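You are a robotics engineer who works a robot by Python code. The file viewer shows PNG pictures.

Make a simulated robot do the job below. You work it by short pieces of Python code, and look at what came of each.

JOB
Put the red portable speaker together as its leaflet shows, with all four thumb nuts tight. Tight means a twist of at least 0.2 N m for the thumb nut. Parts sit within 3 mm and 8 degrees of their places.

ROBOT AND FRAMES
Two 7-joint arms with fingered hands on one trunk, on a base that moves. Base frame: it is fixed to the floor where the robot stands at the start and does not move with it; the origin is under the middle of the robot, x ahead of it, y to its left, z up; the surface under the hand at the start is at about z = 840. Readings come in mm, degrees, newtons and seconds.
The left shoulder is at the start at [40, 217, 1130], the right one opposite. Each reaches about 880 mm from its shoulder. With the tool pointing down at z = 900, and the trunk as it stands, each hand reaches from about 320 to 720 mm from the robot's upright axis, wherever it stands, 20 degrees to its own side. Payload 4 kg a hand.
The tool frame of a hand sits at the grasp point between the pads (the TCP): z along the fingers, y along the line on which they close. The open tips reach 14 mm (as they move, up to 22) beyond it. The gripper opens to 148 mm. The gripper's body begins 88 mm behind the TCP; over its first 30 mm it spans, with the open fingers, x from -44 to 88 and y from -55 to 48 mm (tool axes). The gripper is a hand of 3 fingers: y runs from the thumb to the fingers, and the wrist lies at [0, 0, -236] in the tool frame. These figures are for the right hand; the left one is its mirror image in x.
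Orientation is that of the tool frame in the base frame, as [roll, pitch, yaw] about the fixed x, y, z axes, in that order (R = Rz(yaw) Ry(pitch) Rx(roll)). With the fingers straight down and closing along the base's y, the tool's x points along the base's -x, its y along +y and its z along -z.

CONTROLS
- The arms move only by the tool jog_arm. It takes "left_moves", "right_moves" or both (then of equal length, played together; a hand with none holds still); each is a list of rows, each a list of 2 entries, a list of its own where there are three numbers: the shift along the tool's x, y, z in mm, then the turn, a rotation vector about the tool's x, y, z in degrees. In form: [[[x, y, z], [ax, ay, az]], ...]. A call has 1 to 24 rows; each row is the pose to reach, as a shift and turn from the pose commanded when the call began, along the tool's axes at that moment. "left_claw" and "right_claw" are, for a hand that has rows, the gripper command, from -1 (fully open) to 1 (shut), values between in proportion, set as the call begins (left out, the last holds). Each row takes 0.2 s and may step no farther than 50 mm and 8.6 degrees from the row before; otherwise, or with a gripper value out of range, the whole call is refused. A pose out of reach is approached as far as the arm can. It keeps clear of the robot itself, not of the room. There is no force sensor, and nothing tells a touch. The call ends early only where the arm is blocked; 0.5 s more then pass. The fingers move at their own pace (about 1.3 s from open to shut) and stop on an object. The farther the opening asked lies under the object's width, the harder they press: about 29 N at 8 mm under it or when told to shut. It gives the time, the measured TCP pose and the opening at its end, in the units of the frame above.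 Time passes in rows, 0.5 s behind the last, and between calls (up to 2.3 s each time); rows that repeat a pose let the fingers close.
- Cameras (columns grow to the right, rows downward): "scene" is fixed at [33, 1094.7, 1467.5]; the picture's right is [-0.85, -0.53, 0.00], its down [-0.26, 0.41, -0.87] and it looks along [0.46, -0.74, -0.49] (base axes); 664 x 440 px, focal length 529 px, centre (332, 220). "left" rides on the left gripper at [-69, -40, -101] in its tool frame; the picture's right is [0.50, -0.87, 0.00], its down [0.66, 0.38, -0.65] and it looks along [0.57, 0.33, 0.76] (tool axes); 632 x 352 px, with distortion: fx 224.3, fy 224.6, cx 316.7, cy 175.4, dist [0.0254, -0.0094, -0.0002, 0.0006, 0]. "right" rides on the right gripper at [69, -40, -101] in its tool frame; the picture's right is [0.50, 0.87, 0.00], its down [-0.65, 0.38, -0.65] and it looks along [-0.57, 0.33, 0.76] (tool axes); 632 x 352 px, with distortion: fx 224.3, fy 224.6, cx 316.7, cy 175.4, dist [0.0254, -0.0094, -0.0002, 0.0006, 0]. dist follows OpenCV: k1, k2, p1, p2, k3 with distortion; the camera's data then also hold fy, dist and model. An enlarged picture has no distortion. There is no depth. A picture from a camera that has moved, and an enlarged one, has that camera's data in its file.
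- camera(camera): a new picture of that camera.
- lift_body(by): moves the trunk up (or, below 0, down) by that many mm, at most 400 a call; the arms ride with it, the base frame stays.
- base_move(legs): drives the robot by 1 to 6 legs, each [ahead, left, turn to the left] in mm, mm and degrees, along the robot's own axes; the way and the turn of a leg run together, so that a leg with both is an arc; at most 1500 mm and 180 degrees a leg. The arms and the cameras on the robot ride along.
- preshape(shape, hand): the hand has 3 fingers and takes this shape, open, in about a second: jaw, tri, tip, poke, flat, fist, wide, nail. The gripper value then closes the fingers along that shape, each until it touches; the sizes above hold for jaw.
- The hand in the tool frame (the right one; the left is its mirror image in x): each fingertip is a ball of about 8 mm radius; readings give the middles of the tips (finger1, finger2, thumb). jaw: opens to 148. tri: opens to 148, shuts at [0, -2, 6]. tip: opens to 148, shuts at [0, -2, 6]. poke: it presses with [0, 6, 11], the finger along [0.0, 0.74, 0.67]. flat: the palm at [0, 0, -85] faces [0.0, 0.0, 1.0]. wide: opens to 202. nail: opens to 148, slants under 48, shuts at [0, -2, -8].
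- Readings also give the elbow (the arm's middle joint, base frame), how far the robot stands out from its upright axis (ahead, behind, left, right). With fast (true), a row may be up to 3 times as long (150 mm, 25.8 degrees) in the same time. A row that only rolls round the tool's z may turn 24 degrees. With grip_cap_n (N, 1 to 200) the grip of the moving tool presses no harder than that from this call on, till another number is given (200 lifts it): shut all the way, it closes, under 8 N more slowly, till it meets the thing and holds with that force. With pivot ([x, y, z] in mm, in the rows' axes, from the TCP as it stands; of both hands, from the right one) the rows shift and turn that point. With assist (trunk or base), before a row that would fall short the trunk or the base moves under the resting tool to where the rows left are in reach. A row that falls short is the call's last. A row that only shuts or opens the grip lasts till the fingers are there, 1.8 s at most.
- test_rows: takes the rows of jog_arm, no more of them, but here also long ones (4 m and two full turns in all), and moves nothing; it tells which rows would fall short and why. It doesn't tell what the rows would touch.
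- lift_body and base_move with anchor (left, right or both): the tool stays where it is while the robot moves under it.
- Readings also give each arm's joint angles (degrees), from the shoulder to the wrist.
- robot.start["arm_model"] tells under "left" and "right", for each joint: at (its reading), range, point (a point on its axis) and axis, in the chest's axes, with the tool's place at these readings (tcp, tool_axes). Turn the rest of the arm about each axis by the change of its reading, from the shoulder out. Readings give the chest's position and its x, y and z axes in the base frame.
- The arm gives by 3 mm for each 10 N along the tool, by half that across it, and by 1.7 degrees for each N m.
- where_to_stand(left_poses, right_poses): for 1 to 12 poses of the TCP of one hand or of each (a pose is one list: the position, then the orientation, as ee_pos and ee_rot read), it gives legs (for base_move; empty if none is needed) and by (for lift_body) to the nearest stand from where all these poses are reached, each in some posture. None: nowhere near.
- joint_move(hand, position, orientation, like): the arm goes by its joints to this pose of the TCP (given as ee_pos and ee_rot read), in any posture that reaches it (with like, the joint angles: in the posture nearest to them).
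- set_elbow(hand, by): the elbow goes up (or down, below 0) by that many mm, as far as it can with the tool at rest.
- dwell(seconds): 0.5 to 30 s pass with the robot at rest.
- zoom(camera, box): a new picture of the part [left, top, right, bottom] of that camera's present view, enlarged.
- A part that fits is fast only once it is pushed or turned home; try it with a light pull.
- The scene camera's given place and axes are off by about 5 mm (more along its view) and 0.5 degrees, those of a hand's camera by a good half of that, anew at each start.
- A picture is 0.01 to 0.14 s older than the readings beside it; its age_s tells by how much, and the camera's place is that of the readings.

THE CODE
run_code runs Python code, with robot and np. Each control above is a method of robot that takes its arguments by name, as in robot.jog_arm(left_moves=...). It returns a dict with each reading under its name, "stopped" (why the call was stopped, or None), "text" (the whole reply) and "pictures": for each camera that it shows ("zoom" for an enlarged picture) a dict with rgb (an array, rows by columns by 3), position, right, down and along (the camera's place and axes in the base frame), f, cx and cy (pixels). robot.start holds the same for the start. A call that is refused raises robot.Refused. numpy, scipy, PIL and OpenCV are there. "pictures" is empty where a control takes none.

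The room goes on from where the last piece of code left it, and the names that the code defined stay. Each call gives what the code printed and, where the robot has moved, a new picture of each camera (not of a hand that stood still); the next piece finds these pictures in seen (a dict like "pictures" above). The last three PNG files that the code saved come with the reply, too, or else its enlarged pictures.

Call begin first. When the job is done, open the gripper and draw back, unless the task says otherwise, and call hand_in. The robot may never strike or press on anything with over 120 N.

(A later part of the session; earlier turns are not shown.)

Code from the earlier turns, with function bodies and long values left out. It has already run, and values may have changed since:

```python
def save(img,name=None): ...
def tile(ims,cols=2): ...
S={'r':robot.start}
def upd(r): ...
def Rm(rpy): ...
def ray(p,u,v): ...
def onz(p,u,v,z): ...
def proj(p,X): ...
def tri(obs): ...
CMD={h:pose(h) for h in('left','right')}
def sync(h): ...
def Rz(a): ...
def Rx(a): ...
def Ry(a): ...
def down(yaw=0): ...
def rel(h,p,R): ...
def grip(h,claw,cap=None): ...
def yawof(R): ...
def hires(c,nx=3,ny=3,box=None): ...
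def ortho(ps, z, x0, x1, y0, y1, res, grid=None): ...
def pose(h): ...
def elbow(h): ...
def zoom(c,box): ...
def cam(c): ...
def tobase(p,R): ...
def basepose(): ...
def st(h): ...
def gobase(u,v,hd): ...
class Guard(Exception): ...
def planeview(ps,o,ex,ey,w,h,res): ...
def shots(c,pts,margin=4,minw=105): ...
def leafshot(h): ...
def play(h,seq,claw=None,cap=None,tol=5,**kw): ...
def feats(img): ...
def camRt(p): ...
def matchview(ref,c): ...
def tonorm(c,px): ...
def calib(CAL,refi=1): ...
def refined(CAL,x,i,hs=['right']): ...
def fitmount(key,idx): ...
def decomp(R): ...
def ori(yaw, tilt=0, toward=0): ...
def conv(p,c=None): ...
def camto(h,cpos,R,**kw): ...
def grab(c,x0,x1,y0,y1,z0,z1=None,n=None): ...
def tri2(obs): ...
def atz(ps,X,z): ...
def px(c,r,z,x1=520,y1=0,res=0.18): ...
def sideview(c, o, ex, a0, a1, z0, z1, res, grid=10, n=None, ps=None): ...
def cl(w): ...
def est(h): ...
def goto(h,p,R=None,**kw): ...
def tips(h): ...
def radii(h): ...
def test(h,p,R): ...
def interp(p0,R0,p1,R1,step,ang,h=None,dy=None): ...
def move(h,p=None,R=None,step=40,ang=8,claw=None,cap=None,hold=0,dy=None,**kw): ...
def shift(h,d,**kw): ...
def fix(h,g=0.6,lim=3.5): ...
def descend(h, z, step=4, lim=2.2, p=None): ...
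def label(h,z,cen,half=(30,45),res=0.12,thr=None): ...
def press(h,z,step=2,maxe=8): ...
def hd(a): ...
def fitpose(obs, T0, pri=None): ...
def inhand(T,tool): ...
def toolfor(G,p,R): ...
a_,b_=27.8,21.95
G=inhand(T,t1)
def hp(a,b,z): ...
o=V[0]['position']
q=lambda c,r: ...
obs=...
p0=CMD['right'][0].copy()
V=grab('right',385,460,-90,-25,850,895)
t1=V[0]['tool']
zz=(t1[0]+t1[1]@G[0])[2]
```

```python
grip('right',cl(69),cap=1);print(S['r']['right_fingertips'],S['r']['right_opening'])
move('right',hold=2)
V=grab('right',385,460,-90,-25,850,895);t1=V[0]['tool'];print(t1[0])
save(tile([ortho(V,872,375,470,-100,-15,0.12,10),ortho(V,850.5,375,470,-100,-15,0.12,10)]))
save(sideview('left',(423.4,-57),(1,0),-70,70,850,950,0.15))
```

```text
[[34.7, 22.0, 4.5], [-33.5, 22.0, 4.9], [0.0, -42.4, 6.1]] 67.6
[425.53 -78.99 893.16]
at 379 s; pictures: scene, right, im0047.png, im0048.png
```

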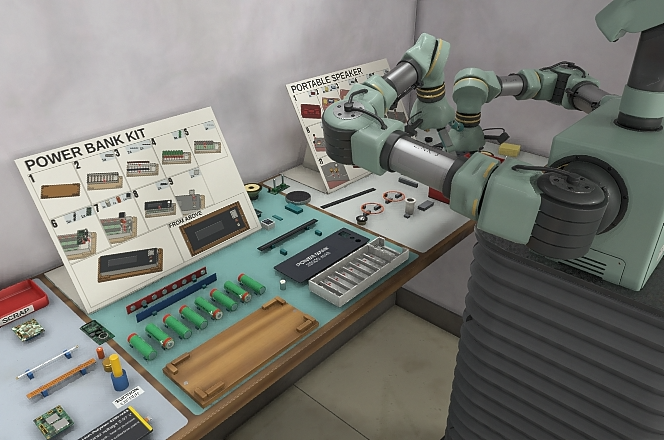

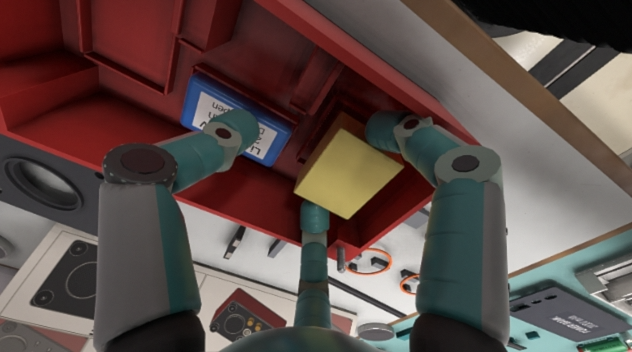

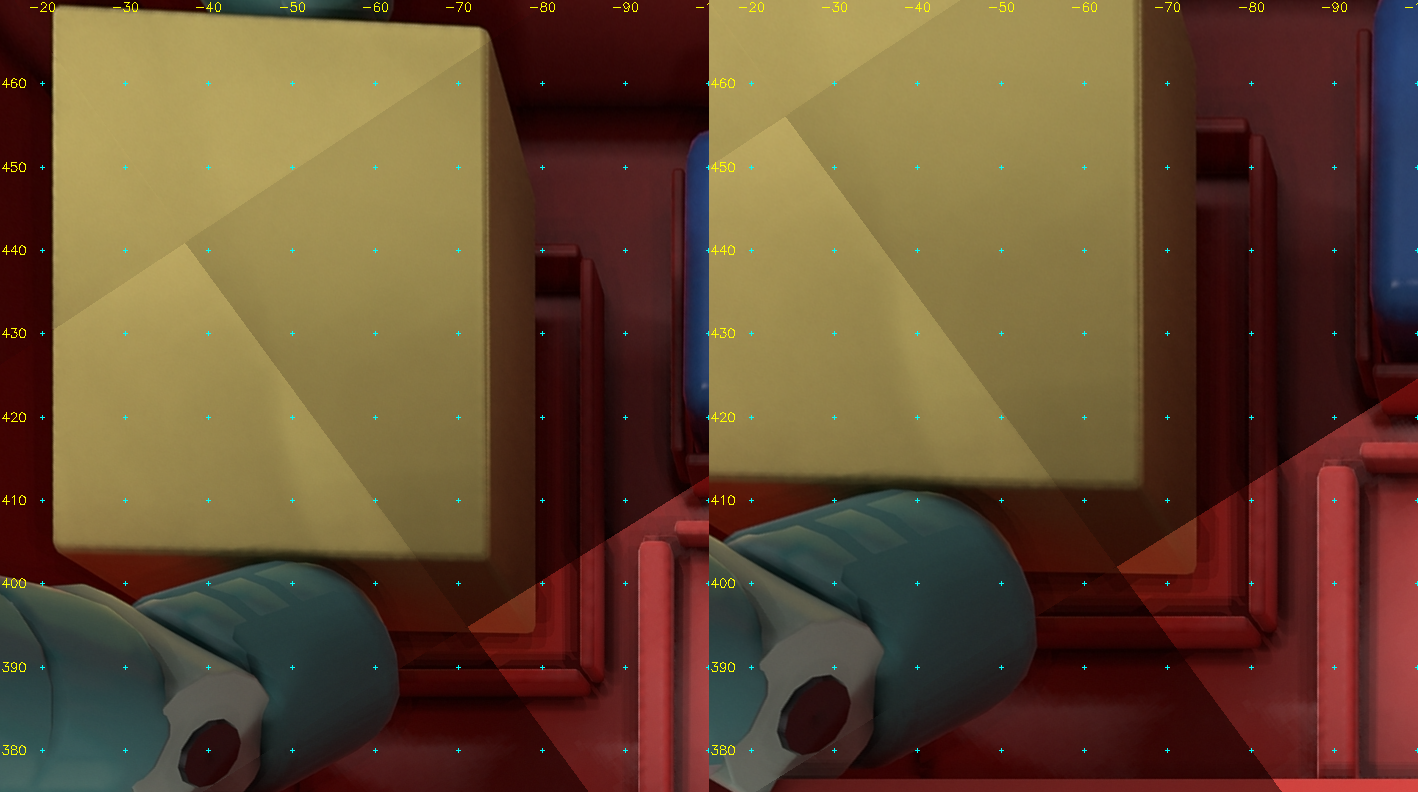

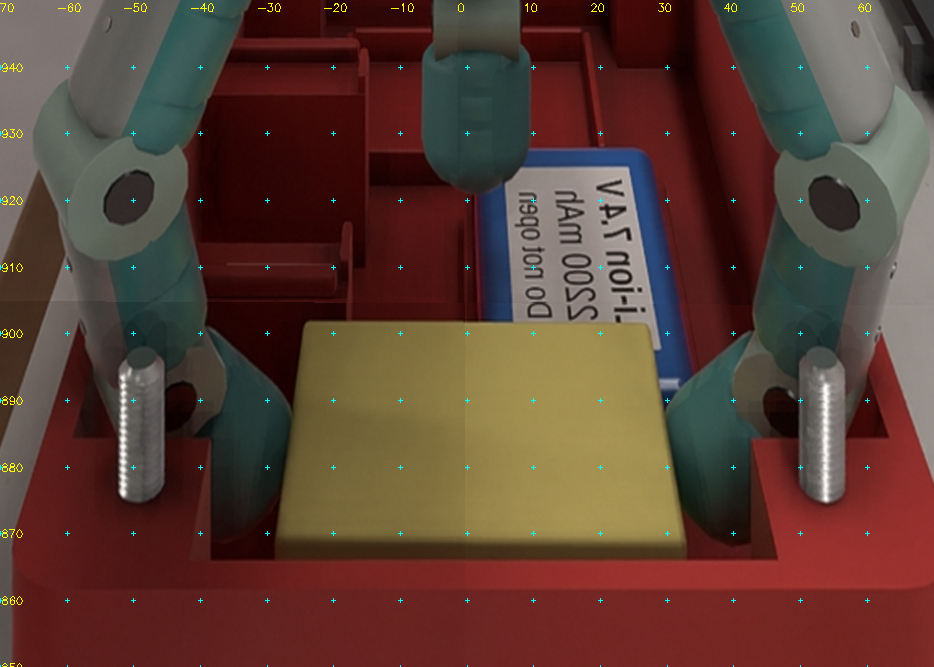

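```python
for k in range(10):
    shift('right',[0,0,1.0])
    p=cam('right');im=p['rgb'].astype(int);c=im[205:213,340:350].mean((0,1));print(round(CMD['right'][0][2],1),S['r']['right_fingertips'][:2],c)
    if c[1]<0.6*c[0]: break
V=grab('right',385,460,-90,-25,850,895);t1=V[0]['tool'];print(t1[0])
save(tile([ortho(V,872,375,470,-100,-15,0.12,10),ortho(V,850.5,375,470,-100,-15,0.12,10)]))
save(sideview('left',(423.4,-57),(1,0),-70,70,850,950,0.15))
```

```text
892.0 [[34.9, 21.3, 5.6], [-35.9, 21.3, 6.3]] [181.59 163.26  95.47]
893.0 [[36.0, 21.1, 6.2], [-35.9, 21.3, 6.3]] [187.5  168.88  99.03]
894.0 [[36.0, 21.1, 6.2], [-35.9, 21.3, 6.3]] [49.    7.75  5.26]
[425.96 -79.15 894.46]
at 382 s; pictures: scene, im0049.png, im0050.png
```

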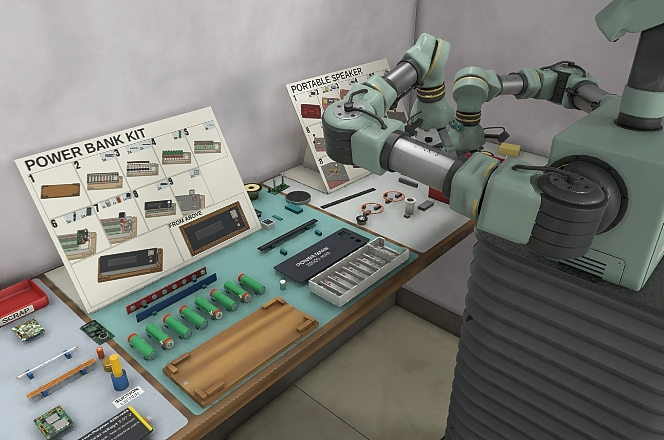

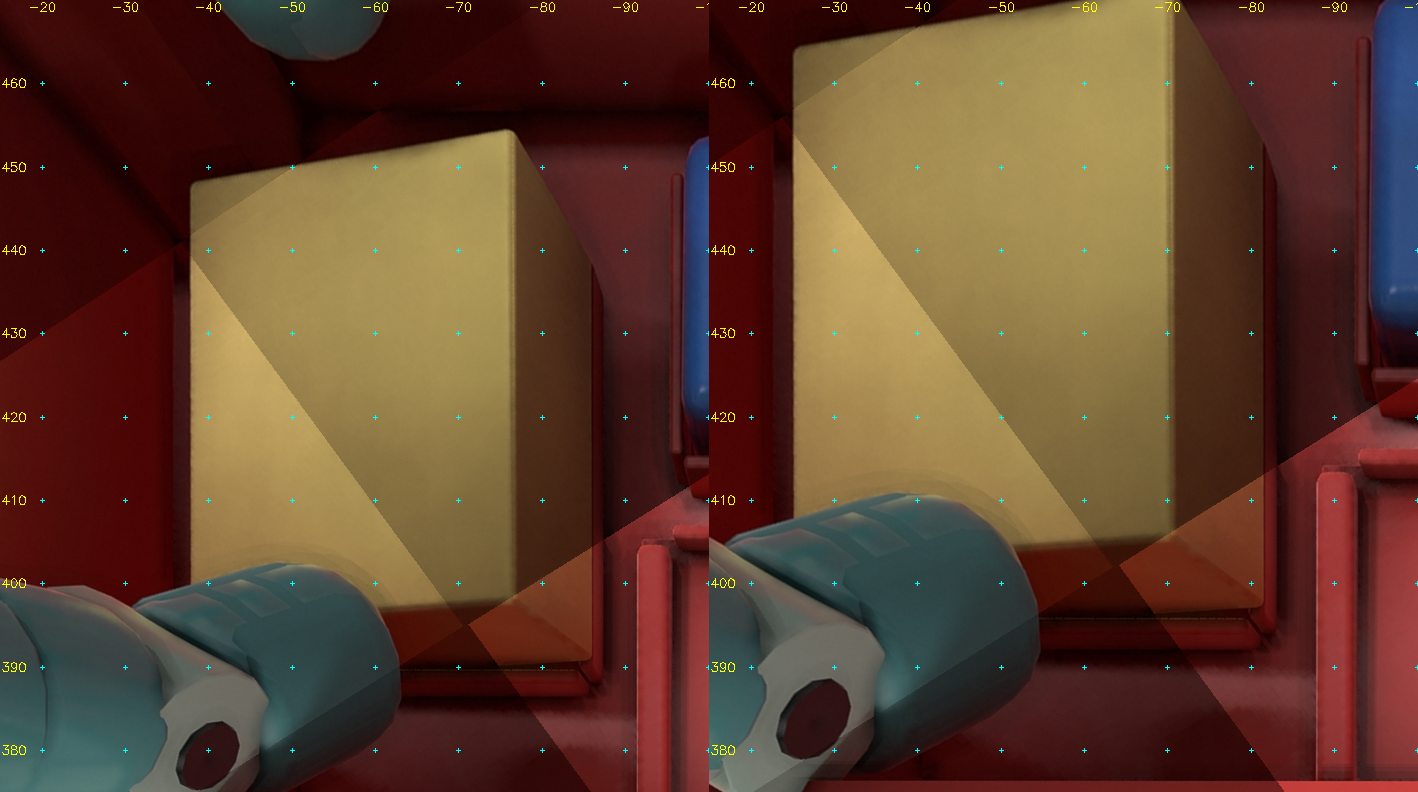

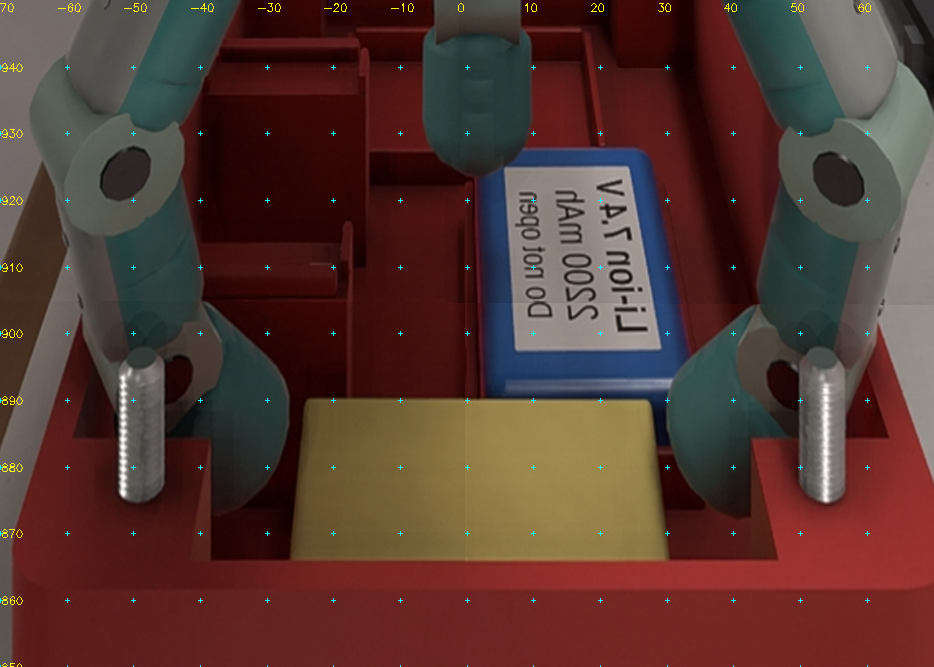

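```python
move('right',[425,-79,965],step=15)
upd(robot.preshape(shape='flat',hand='right'))
goto('right',[424.3,-77,930],down(0),step=15);print(tips('right'))
V=grab('right',385,460,-90,-25,850,880)
save(tile([ortho(V,872,375,470,-100,-15,0.12,10),ortho(V,850.5,375,470,-100,-15,0.12,10)]))
move('right',[424.3,-77,903],step=10)
descend('right',893,step=1.5,lim=1.6);print(tips('right'))
```

```text
WARN err [-1.01 -3.63 -4.2 ]
[[411.2  -64.52 914.3 ]
 [439.21 -68.22 912.94]
 [424.38 -43.22 939.96]]
contact [(901.6, -1.7), (900.1, -0.8), (898.7, -1.9), (897.3, -0.8), (895.9, 1.1), (894.4, 1.6)] [-1.    1.62  1.6 ] [ 0.29 -0.57  0.2 ]
[[410.91 -63.51 882.67]
 [438.21 -68.08 884.88]
 [423.87 -42.32 908.53]]
at 390 s; pictures: scene, right, im0051.png
```

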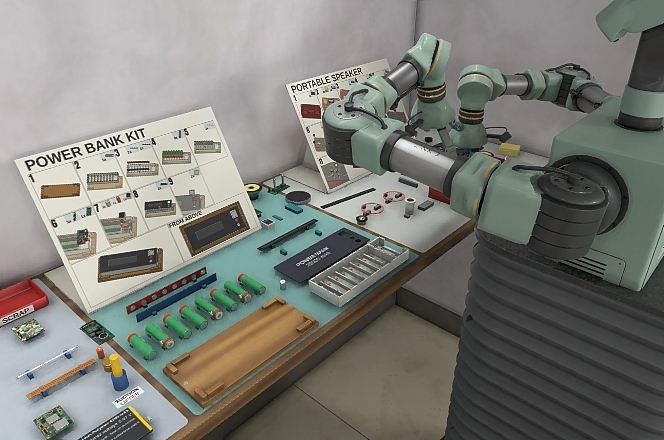

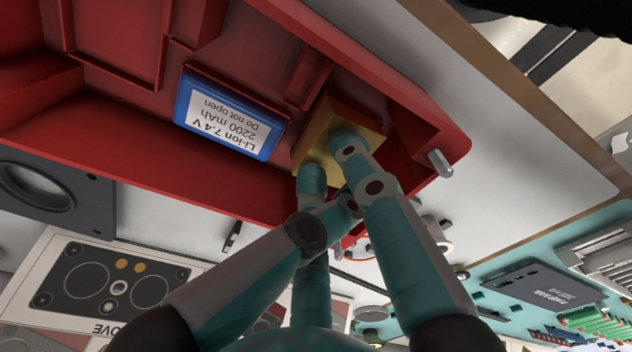

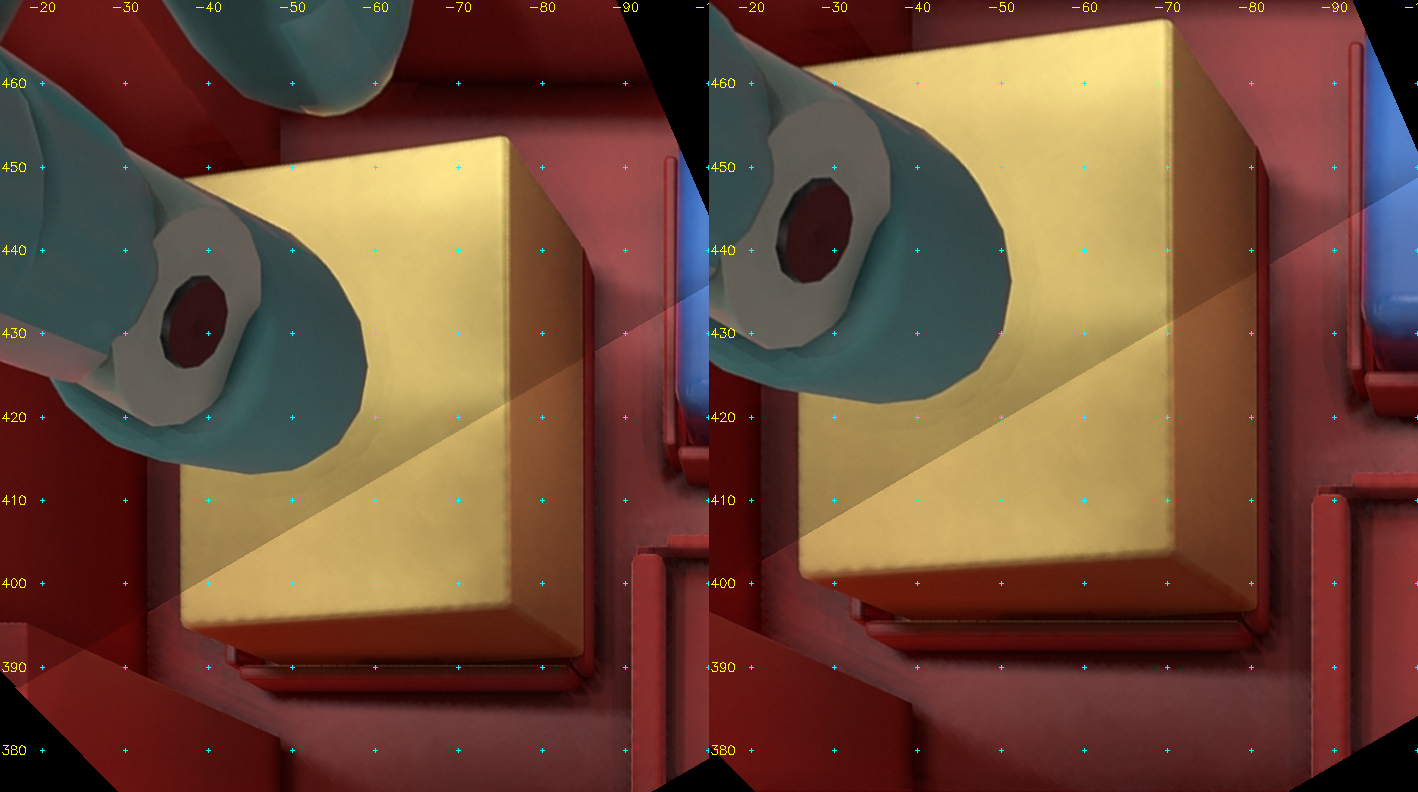

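```python
def shape(h,s):
    move(h,hold=1);upd(robot.preshape(shape=s,hand=h));move(h);CMD[h]=est(h)
shift('right',[0,0,1.2])
ims=[]
for k in range(4):
    shift('right',[0,1.0,0]);V=grab('right',390,455,-90,-60,850,875);t=V[0]['tool'][0];print(t,t-CMD['right'][0])
    ims.append(ortho(V,850.5,385,460,-95,-55,0.12,10))
save(tile(ims,4))
```

```text
[424.66 -75.7  896.83] [0.36 0.3  1.2 ]
[424.29 -74.95 896.85] [-0.01  0.05  1.22]
[424.32 -74.01 896.56] [ 0.02 -0.01  0.93]
[424.6  -71.52 896.42] [0.3  1.48 0.79]
at 394 s; pictures: scene, right, im0052.png
```

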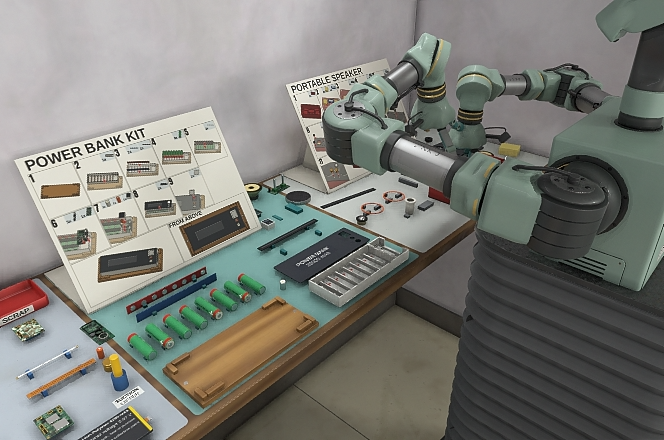

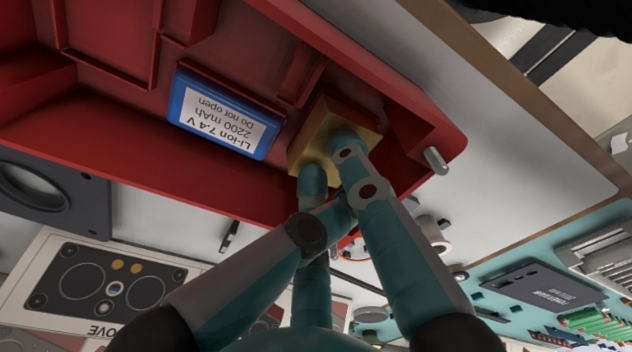

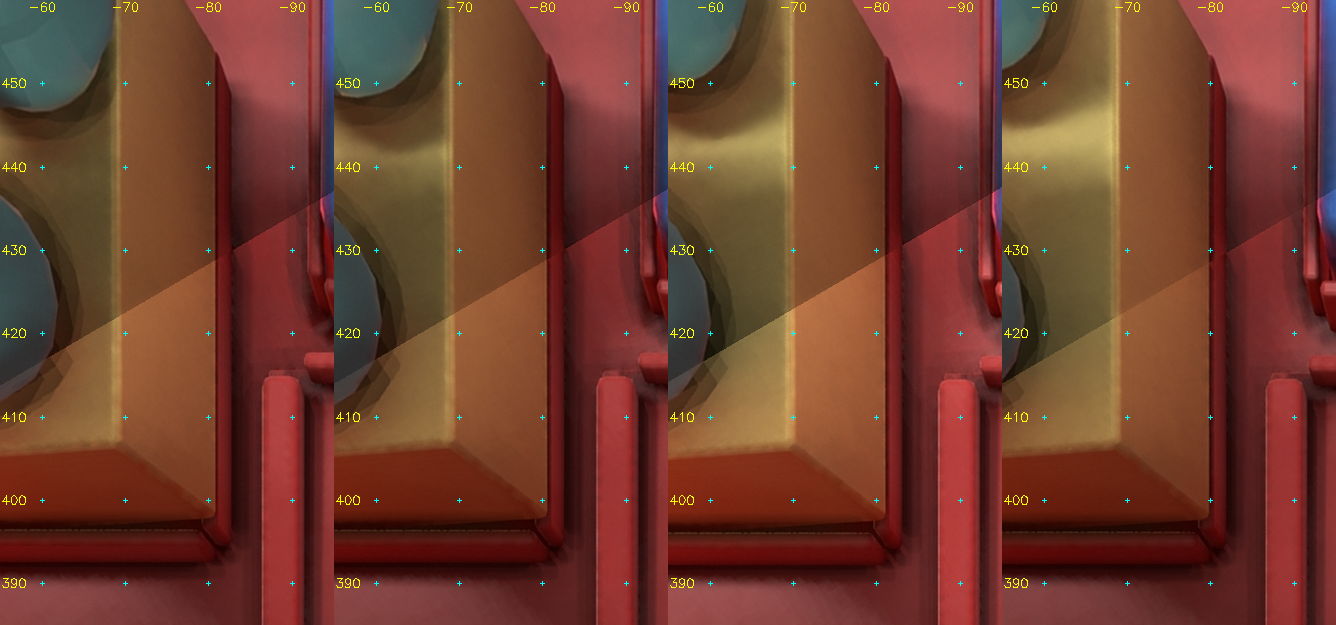

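```python
move('right',[424.3,-73,975],step=15)
shape('right','wide')
camto('right',[423,-25,1085],ori(-30,20,180));st('right')
V=grab('right',385,460,-90,-20,841,880);print(V[0]['position'])
a=ortho(V,850.5,375,470,-100,-15,0.12,10)
camto('right',[372,-58,1085],ori(-30,5,180));st('right')
V2=grab('right',385,460,-90,-20,841,880);print(V2[0]['position'])
b=ortho(V2,850.5,375,470,-100,-15,0.12,10)
save(tile([a,b]))
```

```text
WARN err [-0.48 -2.35 -6.5 ]
WARN err [-0.48 -2.35 -6.3 ]
WARN err [-0.48 -2.35 -6.3 ]
WARN err [-3.03  1.16  6.11]
WARN err [-4.74 -2.6   7.17]
right pos [461.46 -30.23 969.5 ] yaw -27.3 err [-4.74 -2.6   7.17] [ 3.87 -4.51  2.64] open 201.4 j [95.7, 37.6, -83.1, 91.5, -121.0, 135.3, 124.1] elb [ 334. -246. 1147.]
[ 408.48  -38.55 1088.49]
WARN err [-4.75  2.88  8.81]
right pos [440.72 -57.75 986.5 ] yaw -28.0 err [-4.75  2.88  8.81] [ 0.65 -2.34  1.99] open 201.7 j [96.9, 45.6, -78.7, 108.3, -125.9, 131.9, 134.7] elb [ 301. -286. 1153.]
[ 363.12  -58.44 1089.95]
at 402 s; pictures: scene, right, left, im0053.png
```

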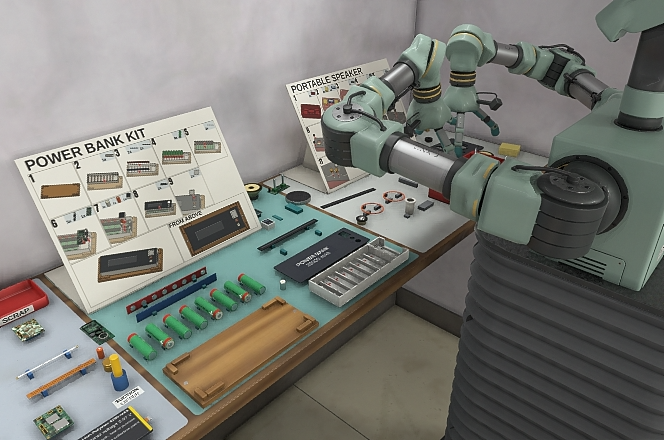

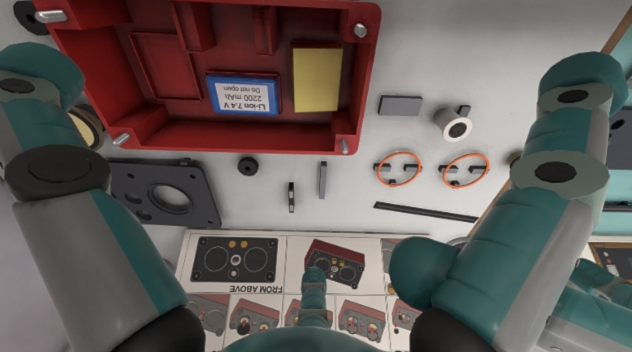

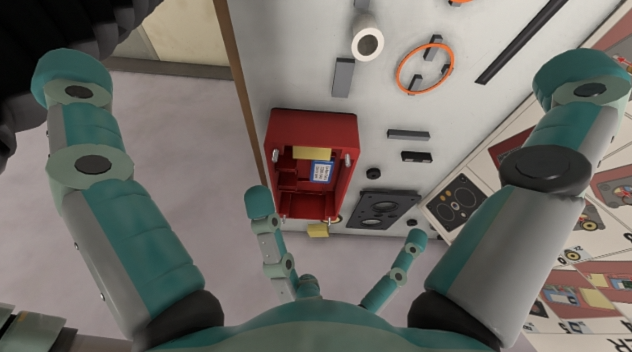

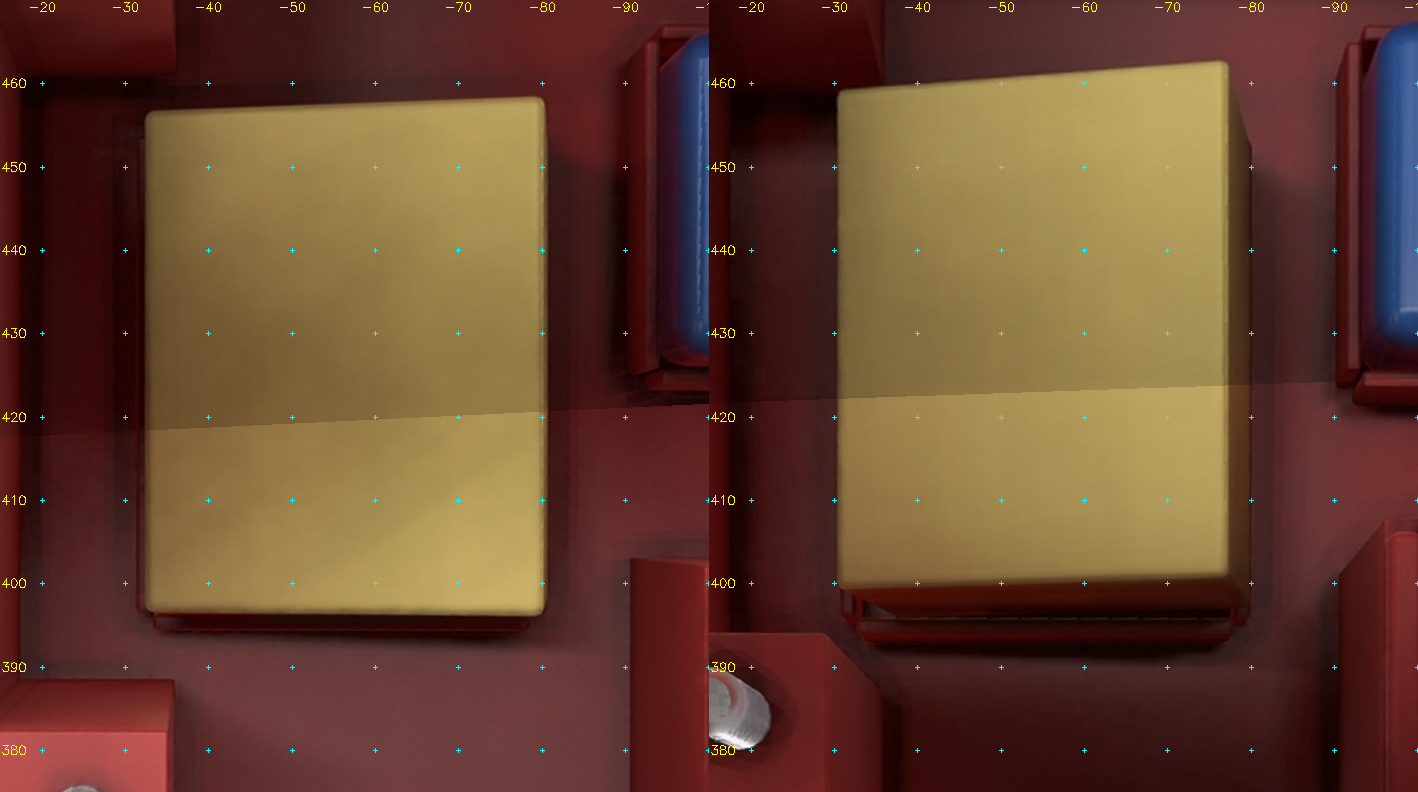

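```python
print(tips('left'),tips('right'));st('left')
move('left',CMD['left'][0]+[0,30,0],step=8,tol=99);st('left');st('right')
move('left',CMD['left'][0]+[0,120,10],step=20,tol=99);move('right',tol=99);st('left');st('right')
print(tips('left'),S['r']['left_fingertips'],S['r']['right_fingertips'])
```

```text
[[ 329.16  130.51 1001.37]
 [ 425.59  -26.56 1051.85]
 [ 516.85  144.37  999.69]] [[ 386.12   36.37 1002.01]
 [ 550.92  -53.43  992.51]
 [ 390.36 -154.76 1001.39]]
left pos [ 426.89   81.77 1003.3 ] yaw 125.2 err [ 4.42  1.61 -1.81] [-0.4   1.45  4.01] open 201.0 j [94.7, 8.6, -73.7, 96.8, -118.8, 110.6, 88.2] elb [ 395.  412. 1152.]
left pos [ 423.82  108.95 1000.5 ] yaw 123.7 err [ 1.36 -1.21 -4.61] [1.33 0.8  2.84] open 201.0 j [95.5, 11.9, -74.5, 100.2, -118.0, 111.6, 86.8] elb [ 389.  433. 1158.]
right pos [441.38 -55.7  986.3 ] yaw -28.8 err [-4.1   4.92  8.61] [-1.12 -1.58  1.31] open 200.8 j [98.0, 44.1, -80.2, 107.3, -126.4, 133.3, 134.8] elb [ 312. -281. 1158.]
left pos [ 420.47  229.3  1014.2 ] yaw 121.0 err [-1.99 -0.86 -0.91] [-0.42 -0.17  0.12] open 201.0 j [95.5, 31.2, -72.0, 111.7, -112.8, 112.4, 76.6] elb [ 354.  551. 1152.]
right pos [445.45 -58.64 982.7 ] yaw -29.9 err [-0.02  1.99  5.01] [-0.74 -0.3   0.23] open 200.5 j [97.6, 44.1, -80.5, 105.6, -126.1, 133.4, 134.4] elb [ 310. -281. 1157.]
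[[ 326.37  284.55 1009.52]
 [ 420.27  129.95 1050.73]
 [ 514.53  285.66 1013.2 ]] [[-94.3, 54.1, -10.5], [91.2, 53.0, -8.8], [-0.1, -108.8, -13.7]] [[94.0, 53.7, -11.4], [-94.9, 55.4, -11.1], [-0.4, -109.5, -13.4]]
at 405 s; pictures: scene, right, left
```

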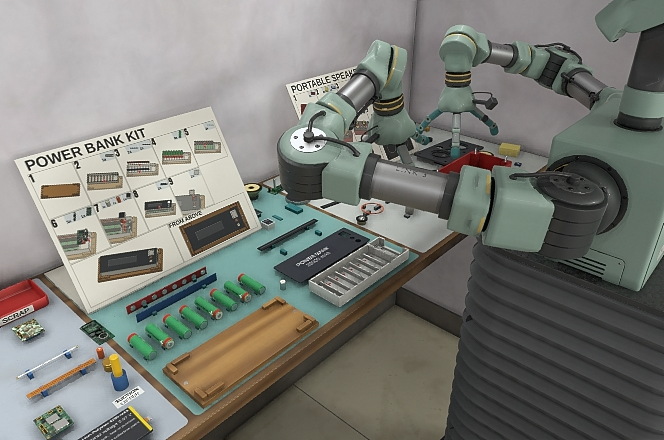

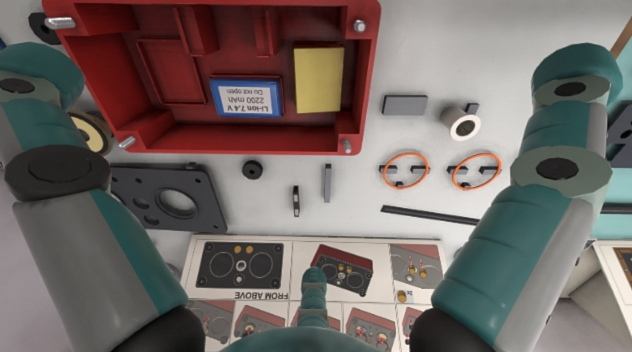

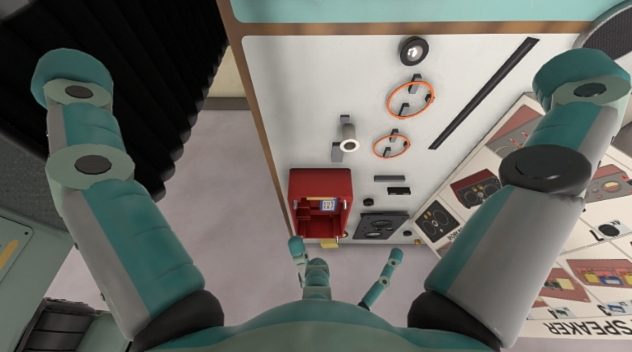

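```python
CMD['right']=est('right');CMD['left']=est('left')
def handpts(h,p,R,tp=None):
    tp=np.array(S['r'][h+'_fingertips'],float) if tp is None else tp
    out=[]
    sx=1 if h=='right' else -1
    dirs=[np.array([.866*sx,.5]),np.array([-.866*sx,.5]),np.array([0,-1.])]
    for t,d in zip(tp,dirs):
        r=float(t[:2]@d)
        pr=np.interp(r,[5,15,30,42.5,82,109],[41,50,59,65,80,82]);pz=np.interp(r,[5,15,30,42.5,82,109],[-36,-37,-40,-44,-52,-62])
        dr=np.interp(r,[5,15,30,42.5,82,109],[18,27,40,50,84,102]);dz=np.interp(r,[5,42.5,82,109],[-11,-13,-17,-32])
        M=np.r_[36*d,-90];Pp=np.r_[pr*d,pz];Dp=np.r_[dr*d,dz];Tp=np.r_[t[:2]+3*d,t[2]]
        for a,b in((M,Pp),(Pp,Dp),(Dp,Tp)):
            for s in(0.25,0.5,0.75,1): out.append(np.r_[a+(b-a)*s,10.5])
    out+=[[0,0,-112,50],[0,0,-150,40],[0,0,-190,42],[0,0,-236,55],[75*sx,-43,-108,26],[55*sx,-32,-125,20]]
    out=np.array(out);out[:,:3]=out[:,:3]@R.T+p
    return out
def armpts(h,p,R):
    o=handpts(h,p,R);w=p-236*R[:,2];e=elbow(h)
    return np.vstack([o]+[np.r_[w+(e-w)*s,50] for s in(.2,.4,.6,.8,1)])
def gap(A,B): return (np.linalg.norm(A[:,None,:3]-B[None,:,:3],axis=2)-A[:,None,3]-B[None,:,3]).min()
LN=np.array([-0.868,0,0.497]);LP=np.array([680,0,839.])
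def envgap(A):
    g={'side wall':(A[:,1]+500-A[:,3]).min(),'back wall':(882-A[:,0]-A[:,3]).min()}
    for nm,v0,v1 in(('leaflet',-272,165),('leaflet2',385,830)):
        d=np.maximum((A[:,:3]-LP)@LN,0);dv=np.maximum(np.maximum(v0-A[:,1],A[:,1]-v1),0);dz=np.maximum(A[:,2]-1110,0)
        g[nm]=(np.sqrt(d*d+dv*dv+dz*dz)-A[:,3]).min()
    return g
_play=play
def play(h,seq,claw=None,cap=None,margin=18,emargin=4,**kw):
    o='left' if h=='right' else 'right';B=armpts(o,*pose(o));A0=armpts(h,*CMD[h]);g0=gap(A0,B);e0=envgap(A0)
    for p,R in seq:
        A=armpts(h,p,R);g=gap(A,B)
        if g<margin and g<g0-0.5: raise Guard(f'hands too near: {g:.0f} at {p}')
        for k,v in envgap(handpts(h,p,R)).items():
            if v<emargin and v<e0[k]-0.5: raise Guard(f'{k} too near: {v:.0f} at {p}')
    return _play(h,seq,claw,cap,**kw)
print(gap(armpts('left',*pose('left')),armpts('right',*pose('right'))))
qa=lambda c,r: px(c,r,850.5,470,-15,0.12)
oa,ob=V[0]['position'],V2[0]['position']
obs=[(oa,qa(146,112),(a_,b_,0)),(oa,qa(546,97),(a_,-b_,0)),(oa,qa(546,615),(-a_,-b_,0)),(oa,qa(146,613),(-a_,b_,0)),(ob,qa(129,90),(a_,b_,0)),(ob,qa(519,60),(a_,-b_,0)),(ob,qa(519,577),(-a_,-b_,0)),(ob,qa(129,588),(-a_,b_,0))]
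T=fitpose(obs,(np.array([423.4,-56,868]),Rz(0)))
for m in[(0,b_,-23),(0,-b_,-23),(0,b_,0),(0,-b_,0)]: print(T[0]+T[1]@np.array(m))
for i in range(4): print(tri2([obs[i][:2],obs[i+4][:2]]))
```

```text
84.95820860606575
fit [425.03 -54.21 870.85] rpy [-10.79  -0.45   0.05] rms 0.26
[425.23 -36.96 844.15]
[425.2  -80.08 852.37]
[425.04 -32.65 866.75]
[425.02 -75.78 874.96]
(array([453.39, -32.56, 865.39]), [0.38, 0.38])
(array([453.13, -75.85, 874.35]), [0.5, 0.5])
(array([397.23, -75.85, 874.37]), [0.5, 0.5])
(array([397.13, -32.64, 866.59]), [0.31, 0.31])
at 405 s; pictures: none, as the robot has not moved
```

```python
move('right',[429.5,-101,970],down(8.7))
shape('right','flat')
goto('right',[429.5,-101,920],step=15);fix('right');move('right',[429.5,-101,905],step=8)
descend('right',888.5,step=4,lim=2.2);print(tips('right'))
ims=[]
for k in range(5):
    shift('right',[0,(2,1.5,1,1,1)[k],0]);V=grab('right',385,410,-90,-30,850,875);t=V[0]['tool'][0];print(t,t-CMD['right'][0])
    ims.append(ortho(V,851,385,420,-95,-25,0.14,10))
save(tile(ims,3))
```

```text
descended [(901.7, 0.5), (898.4, -0.0), (895.1, 0.7), (891.8, 0.2), (888.5, 0.3)]
[[415.79 -91.3  872.74]
 [444.24 -91.6  873.93]
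 [425.34 -68.63 899.11]]
[429.7  -99.39 887.71] [ 0.2  -0.39 -0.79]
[430.08 -97.88 888.24] [ 0.58 -0.38 -0.26]
[429.95 -95.69 887.71] [ 0.45  0.81 -0.79]
[430.45 -95.02 888.53] [0.95 0.48 0.03]
[429.48 -93.86 889.23] [-0.02  0.64  0.73]
at 417 s; pictures: scene, right, im0054.png
```

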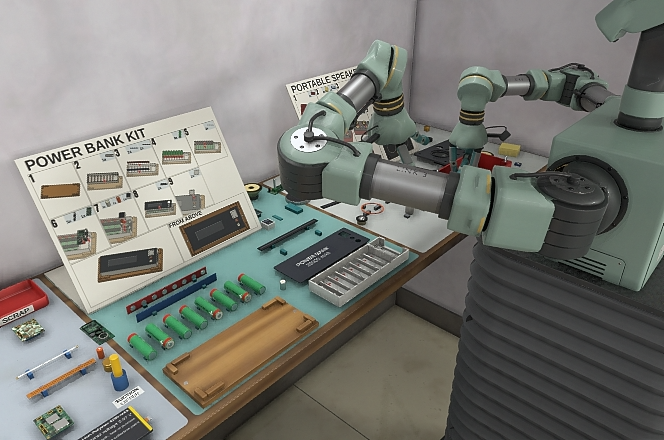

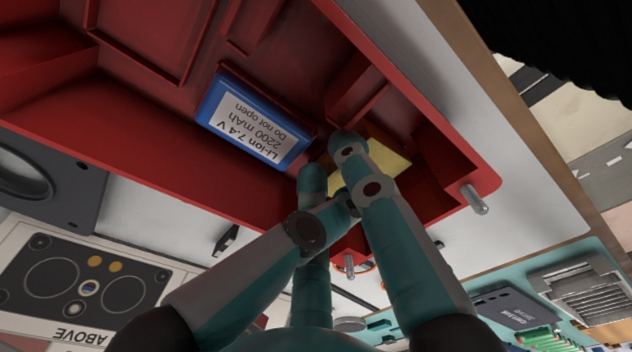

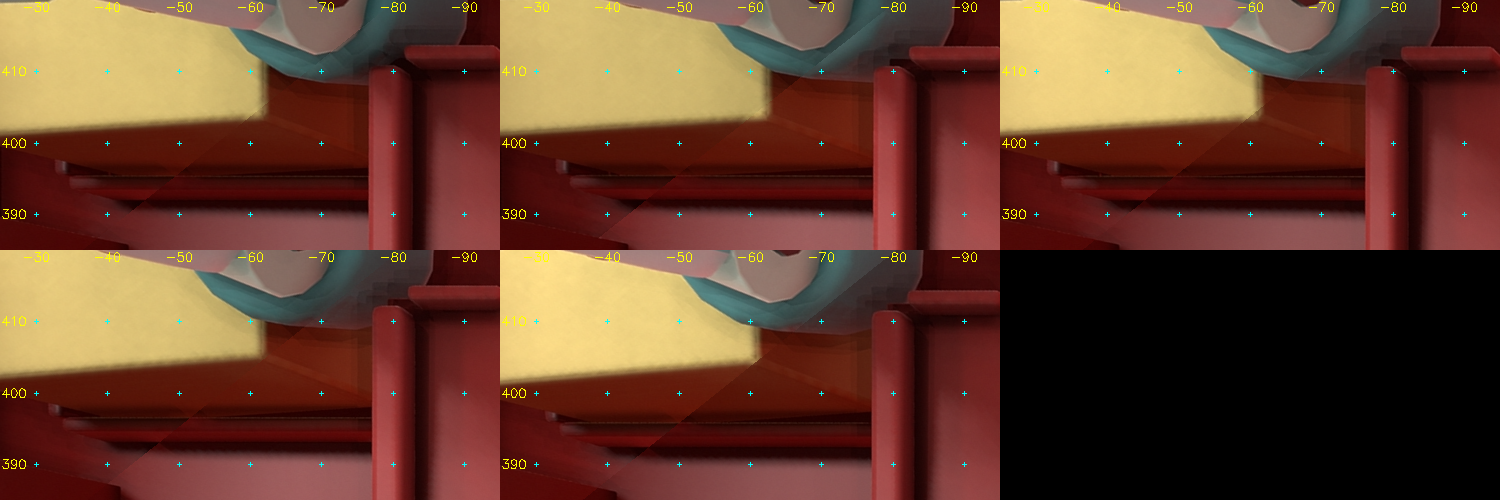

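```python
ims=[]
for k in range(2):
    shift('right',[0,0.9,0]);V=grab('right',385,410,-90,-30,850,875);t=V[0]['tool'][0];print(t,t-CMD['right'][0])
    ims.append(ortho(V,851,385,420,-95,-25,0.14,10))
shift('right',[0,-6,0],step=2)
V=grab('right',385,410,-90,-30,850,875);ims.append(ortho(V,851,385,420,-95,-25,0.14,10))
save(tile(ims,3))
move('right',[429.5,-98,930],step=10);move('right',[424.3,-77,935],down(0))
V=grab('right',385,460,-90,-25,850,880)
save(ortho(V,850.5,375,470,-100,-15,0.12,10))
```

```text
[429.51 -93.68 888.68] [ 0.01 -0.08  0.18]
[429.38 -92.41 888.5 ] [-0.12  0.29  0.  ]
at 421 s; pictures: scene, right, im0055.png, im0056.png
```

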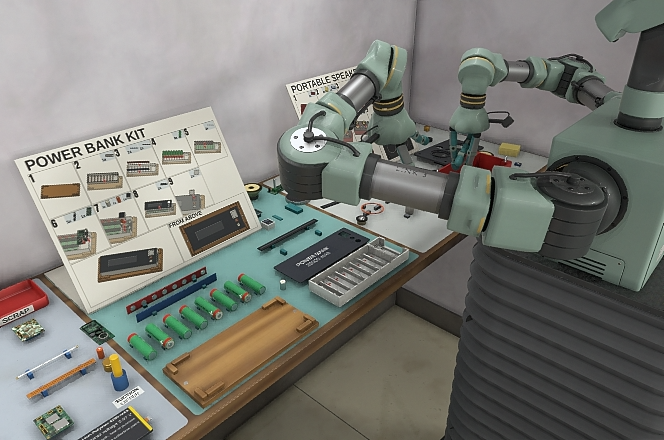

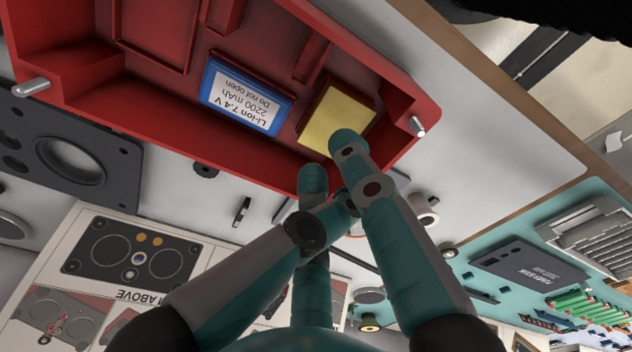

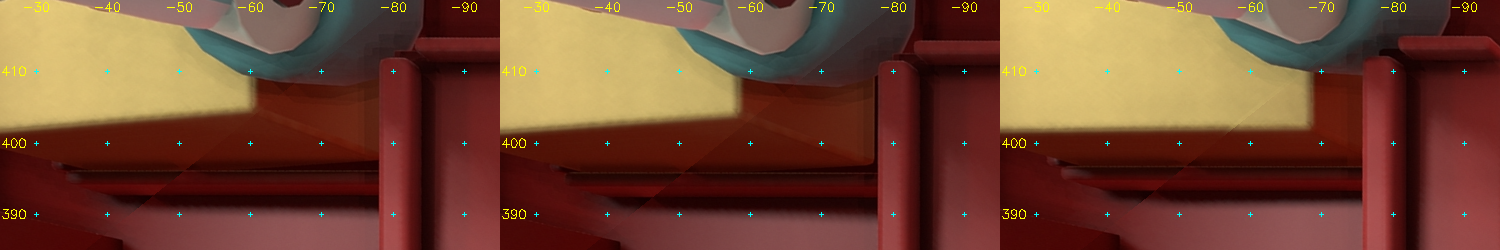

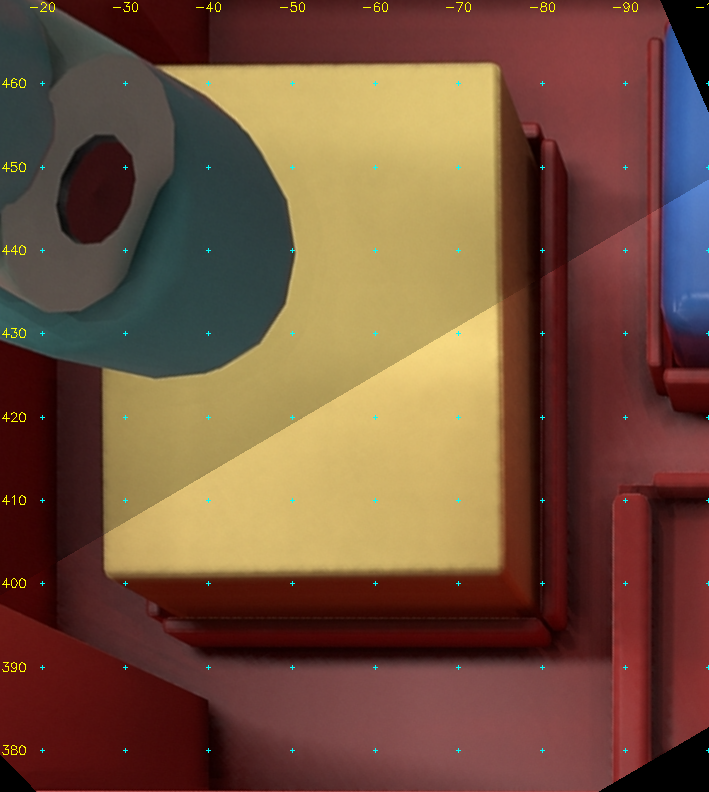

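```python
move('right',[424.3,-67,900],down(8.7),step=12)
press('right',884,step=2,maxe=4)
move('right',[424.3,-67,970],step=20)
move('left',[450,380,1060]);
move('right',[430,-200,1000],down(-30))
shape('right','jaw');grip('right',cl(80))
move('right',[440,-330,990],down(-30),step=25);st('right')
V=grab('right',420,520,-490,-400,840,865);print(V[0]['position'])
save(ortho(V,862,370,540,-520,-340,0.2,10))
```

```text
press (cmd,meas,give) [(898.0, 898.5, -0.1), (896.0, 896.4, -0.3), (894.0, 894.6, -0.0), (892.0, 892.8, 0.1), (890.0, 891.4, 0.7), (888.0, 891.1, 2.5), (886.0, 890.6, 3.9), (884.0, 890.5, 5.8)] lateral [0.16 0.95]
right pos [ 442.08 -331.47  991.3 ] yaw -29.8 err [ 2.08 -1.47  1.3 ] [ 0.04 -0.14  0.2 ] open 80.0 j [106.6, 70.9, -91.0, 87.8, -133.5, 132.0, 89.0] elb [ 172. -384. 1154.]
[ 358.7  -329.74 1091.58]
at 439 s; pictures: scene, right, left, im0057.png
```

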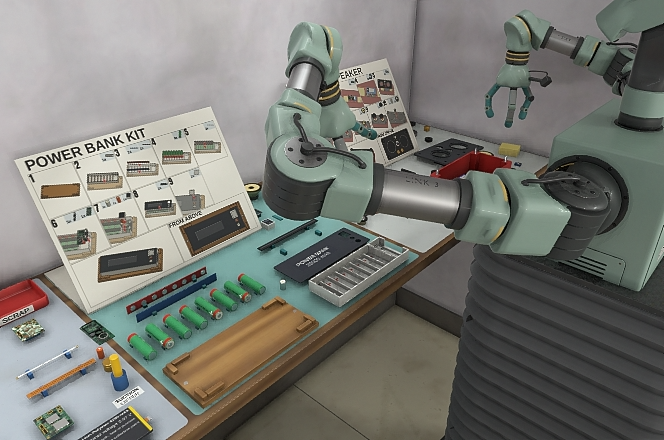

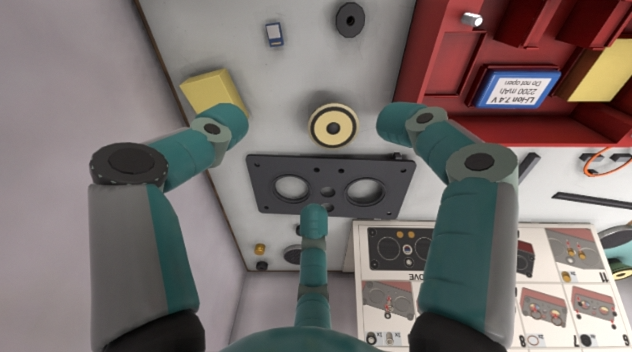

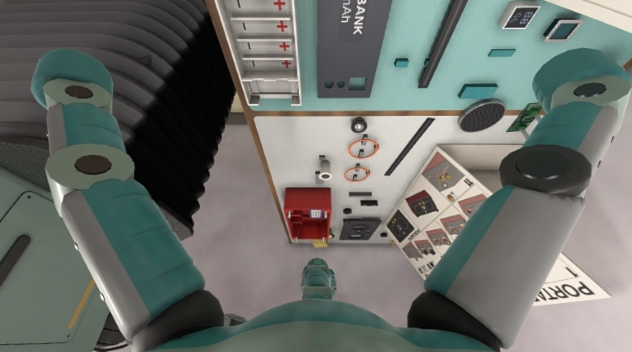

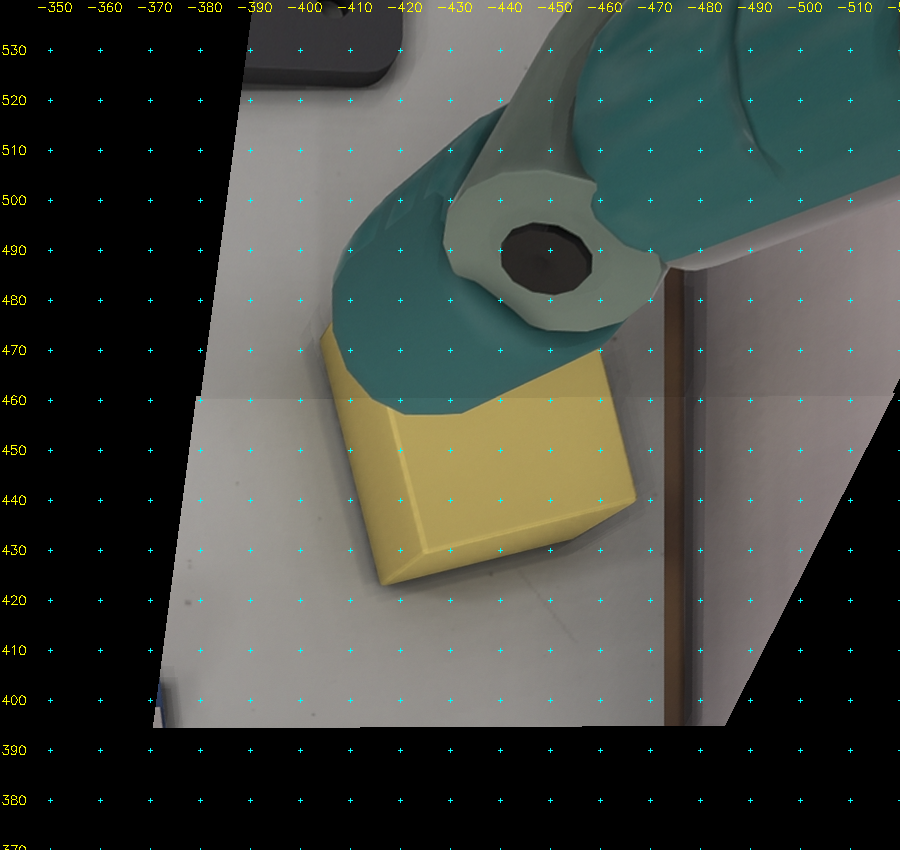

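```python
move('right',[440,-330,1000],hold=1)
gobase(0,245,0);CMD['right']=est('right');CMD['left']=est('left');st('right');st('left')
Rf=ori(194.4,2,-75.6)
cf=np.array([461.7,-439.1,858.5])-1*hd(284.4)
pf=cf-Rf@[0,21.4,6.5];print(pf)
move('right',[450,-300,985],Rf,dy=224);st('right')
move('right',[452,-380,940],step=20);st('right')
print(envgap(handpts('right',pf,Rf)))
goto('right',pf+[0,0,45],step=15);st('right')
V=grab('right',425,500,-475,-405,840,865);print(V[0]['position'])
save(ortho(V,862,410,510,-490,-390,0.14,10))
```

```text
base [  3.  239.3   0.2]
right pos [ 454.01 -259.81 1001.1 ] yaw -29.8 err [0.26 0.54 0.73] [0.04 0.02 0.06] open 80.0 j [108.3, 70.4, -91.6, 87.2, -134.3, 133.8, 87.6] elb [ 186. -307. 1157.]
left pos [ 463.36  450.81 1061.7 ] yaw 120.8 err [0.34 0.26 0.68] [-0.01  0.03  0.03] open 201.0 j [104.0, 49.0, -76.8, 102.3, -108.3, 120.6, 47.8] elb [ 296.  716. 1183.]
[ 456.08 -417.2   864.25]
right pos [ 449.61 -298.76  985.9 ] yaw -165.7 err [-0.39  1.24  0.9 ] [-0.22  0.06  0.16] open 80.0 j [126.3, 70.9, -120.0, 84.0, -121.0, 117.5, -133.4] elb [ 166. -313. 1190.]
right pos [ 452.32 -378.61  940.7 ] yaw -165.9 err [0.32 1.39 0.7 ] [ 0.09  0.03 -0.04] open 80.0 j [118.9, 71.5, -120.5, 68.3, -117.9, 109.2, -144.9] elb [ 171. -314. 1169.]
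{'side wall': np.float64(26.76459274400986), 'back wall': np.float64(338.9045881398505), 'leaflet': np.float64(196.24035448602137), 'leaflet2': np.float64(740.7001818482142)}
right pos [ 456.5  -416.76  909.8 ] yaw -165.9 err [0.43 0.44 0.55] [-0.1  -0.02 -0.04] open 80.0 j [111.7, 69.5, -119.4, 57.0, -112.9, 103.1, -150.9] elb [ 189. -306. 1160.]
[ 515.94 -357.95 1008.81]
at 453 s; pictures: scene, right, left, im0058.png
```

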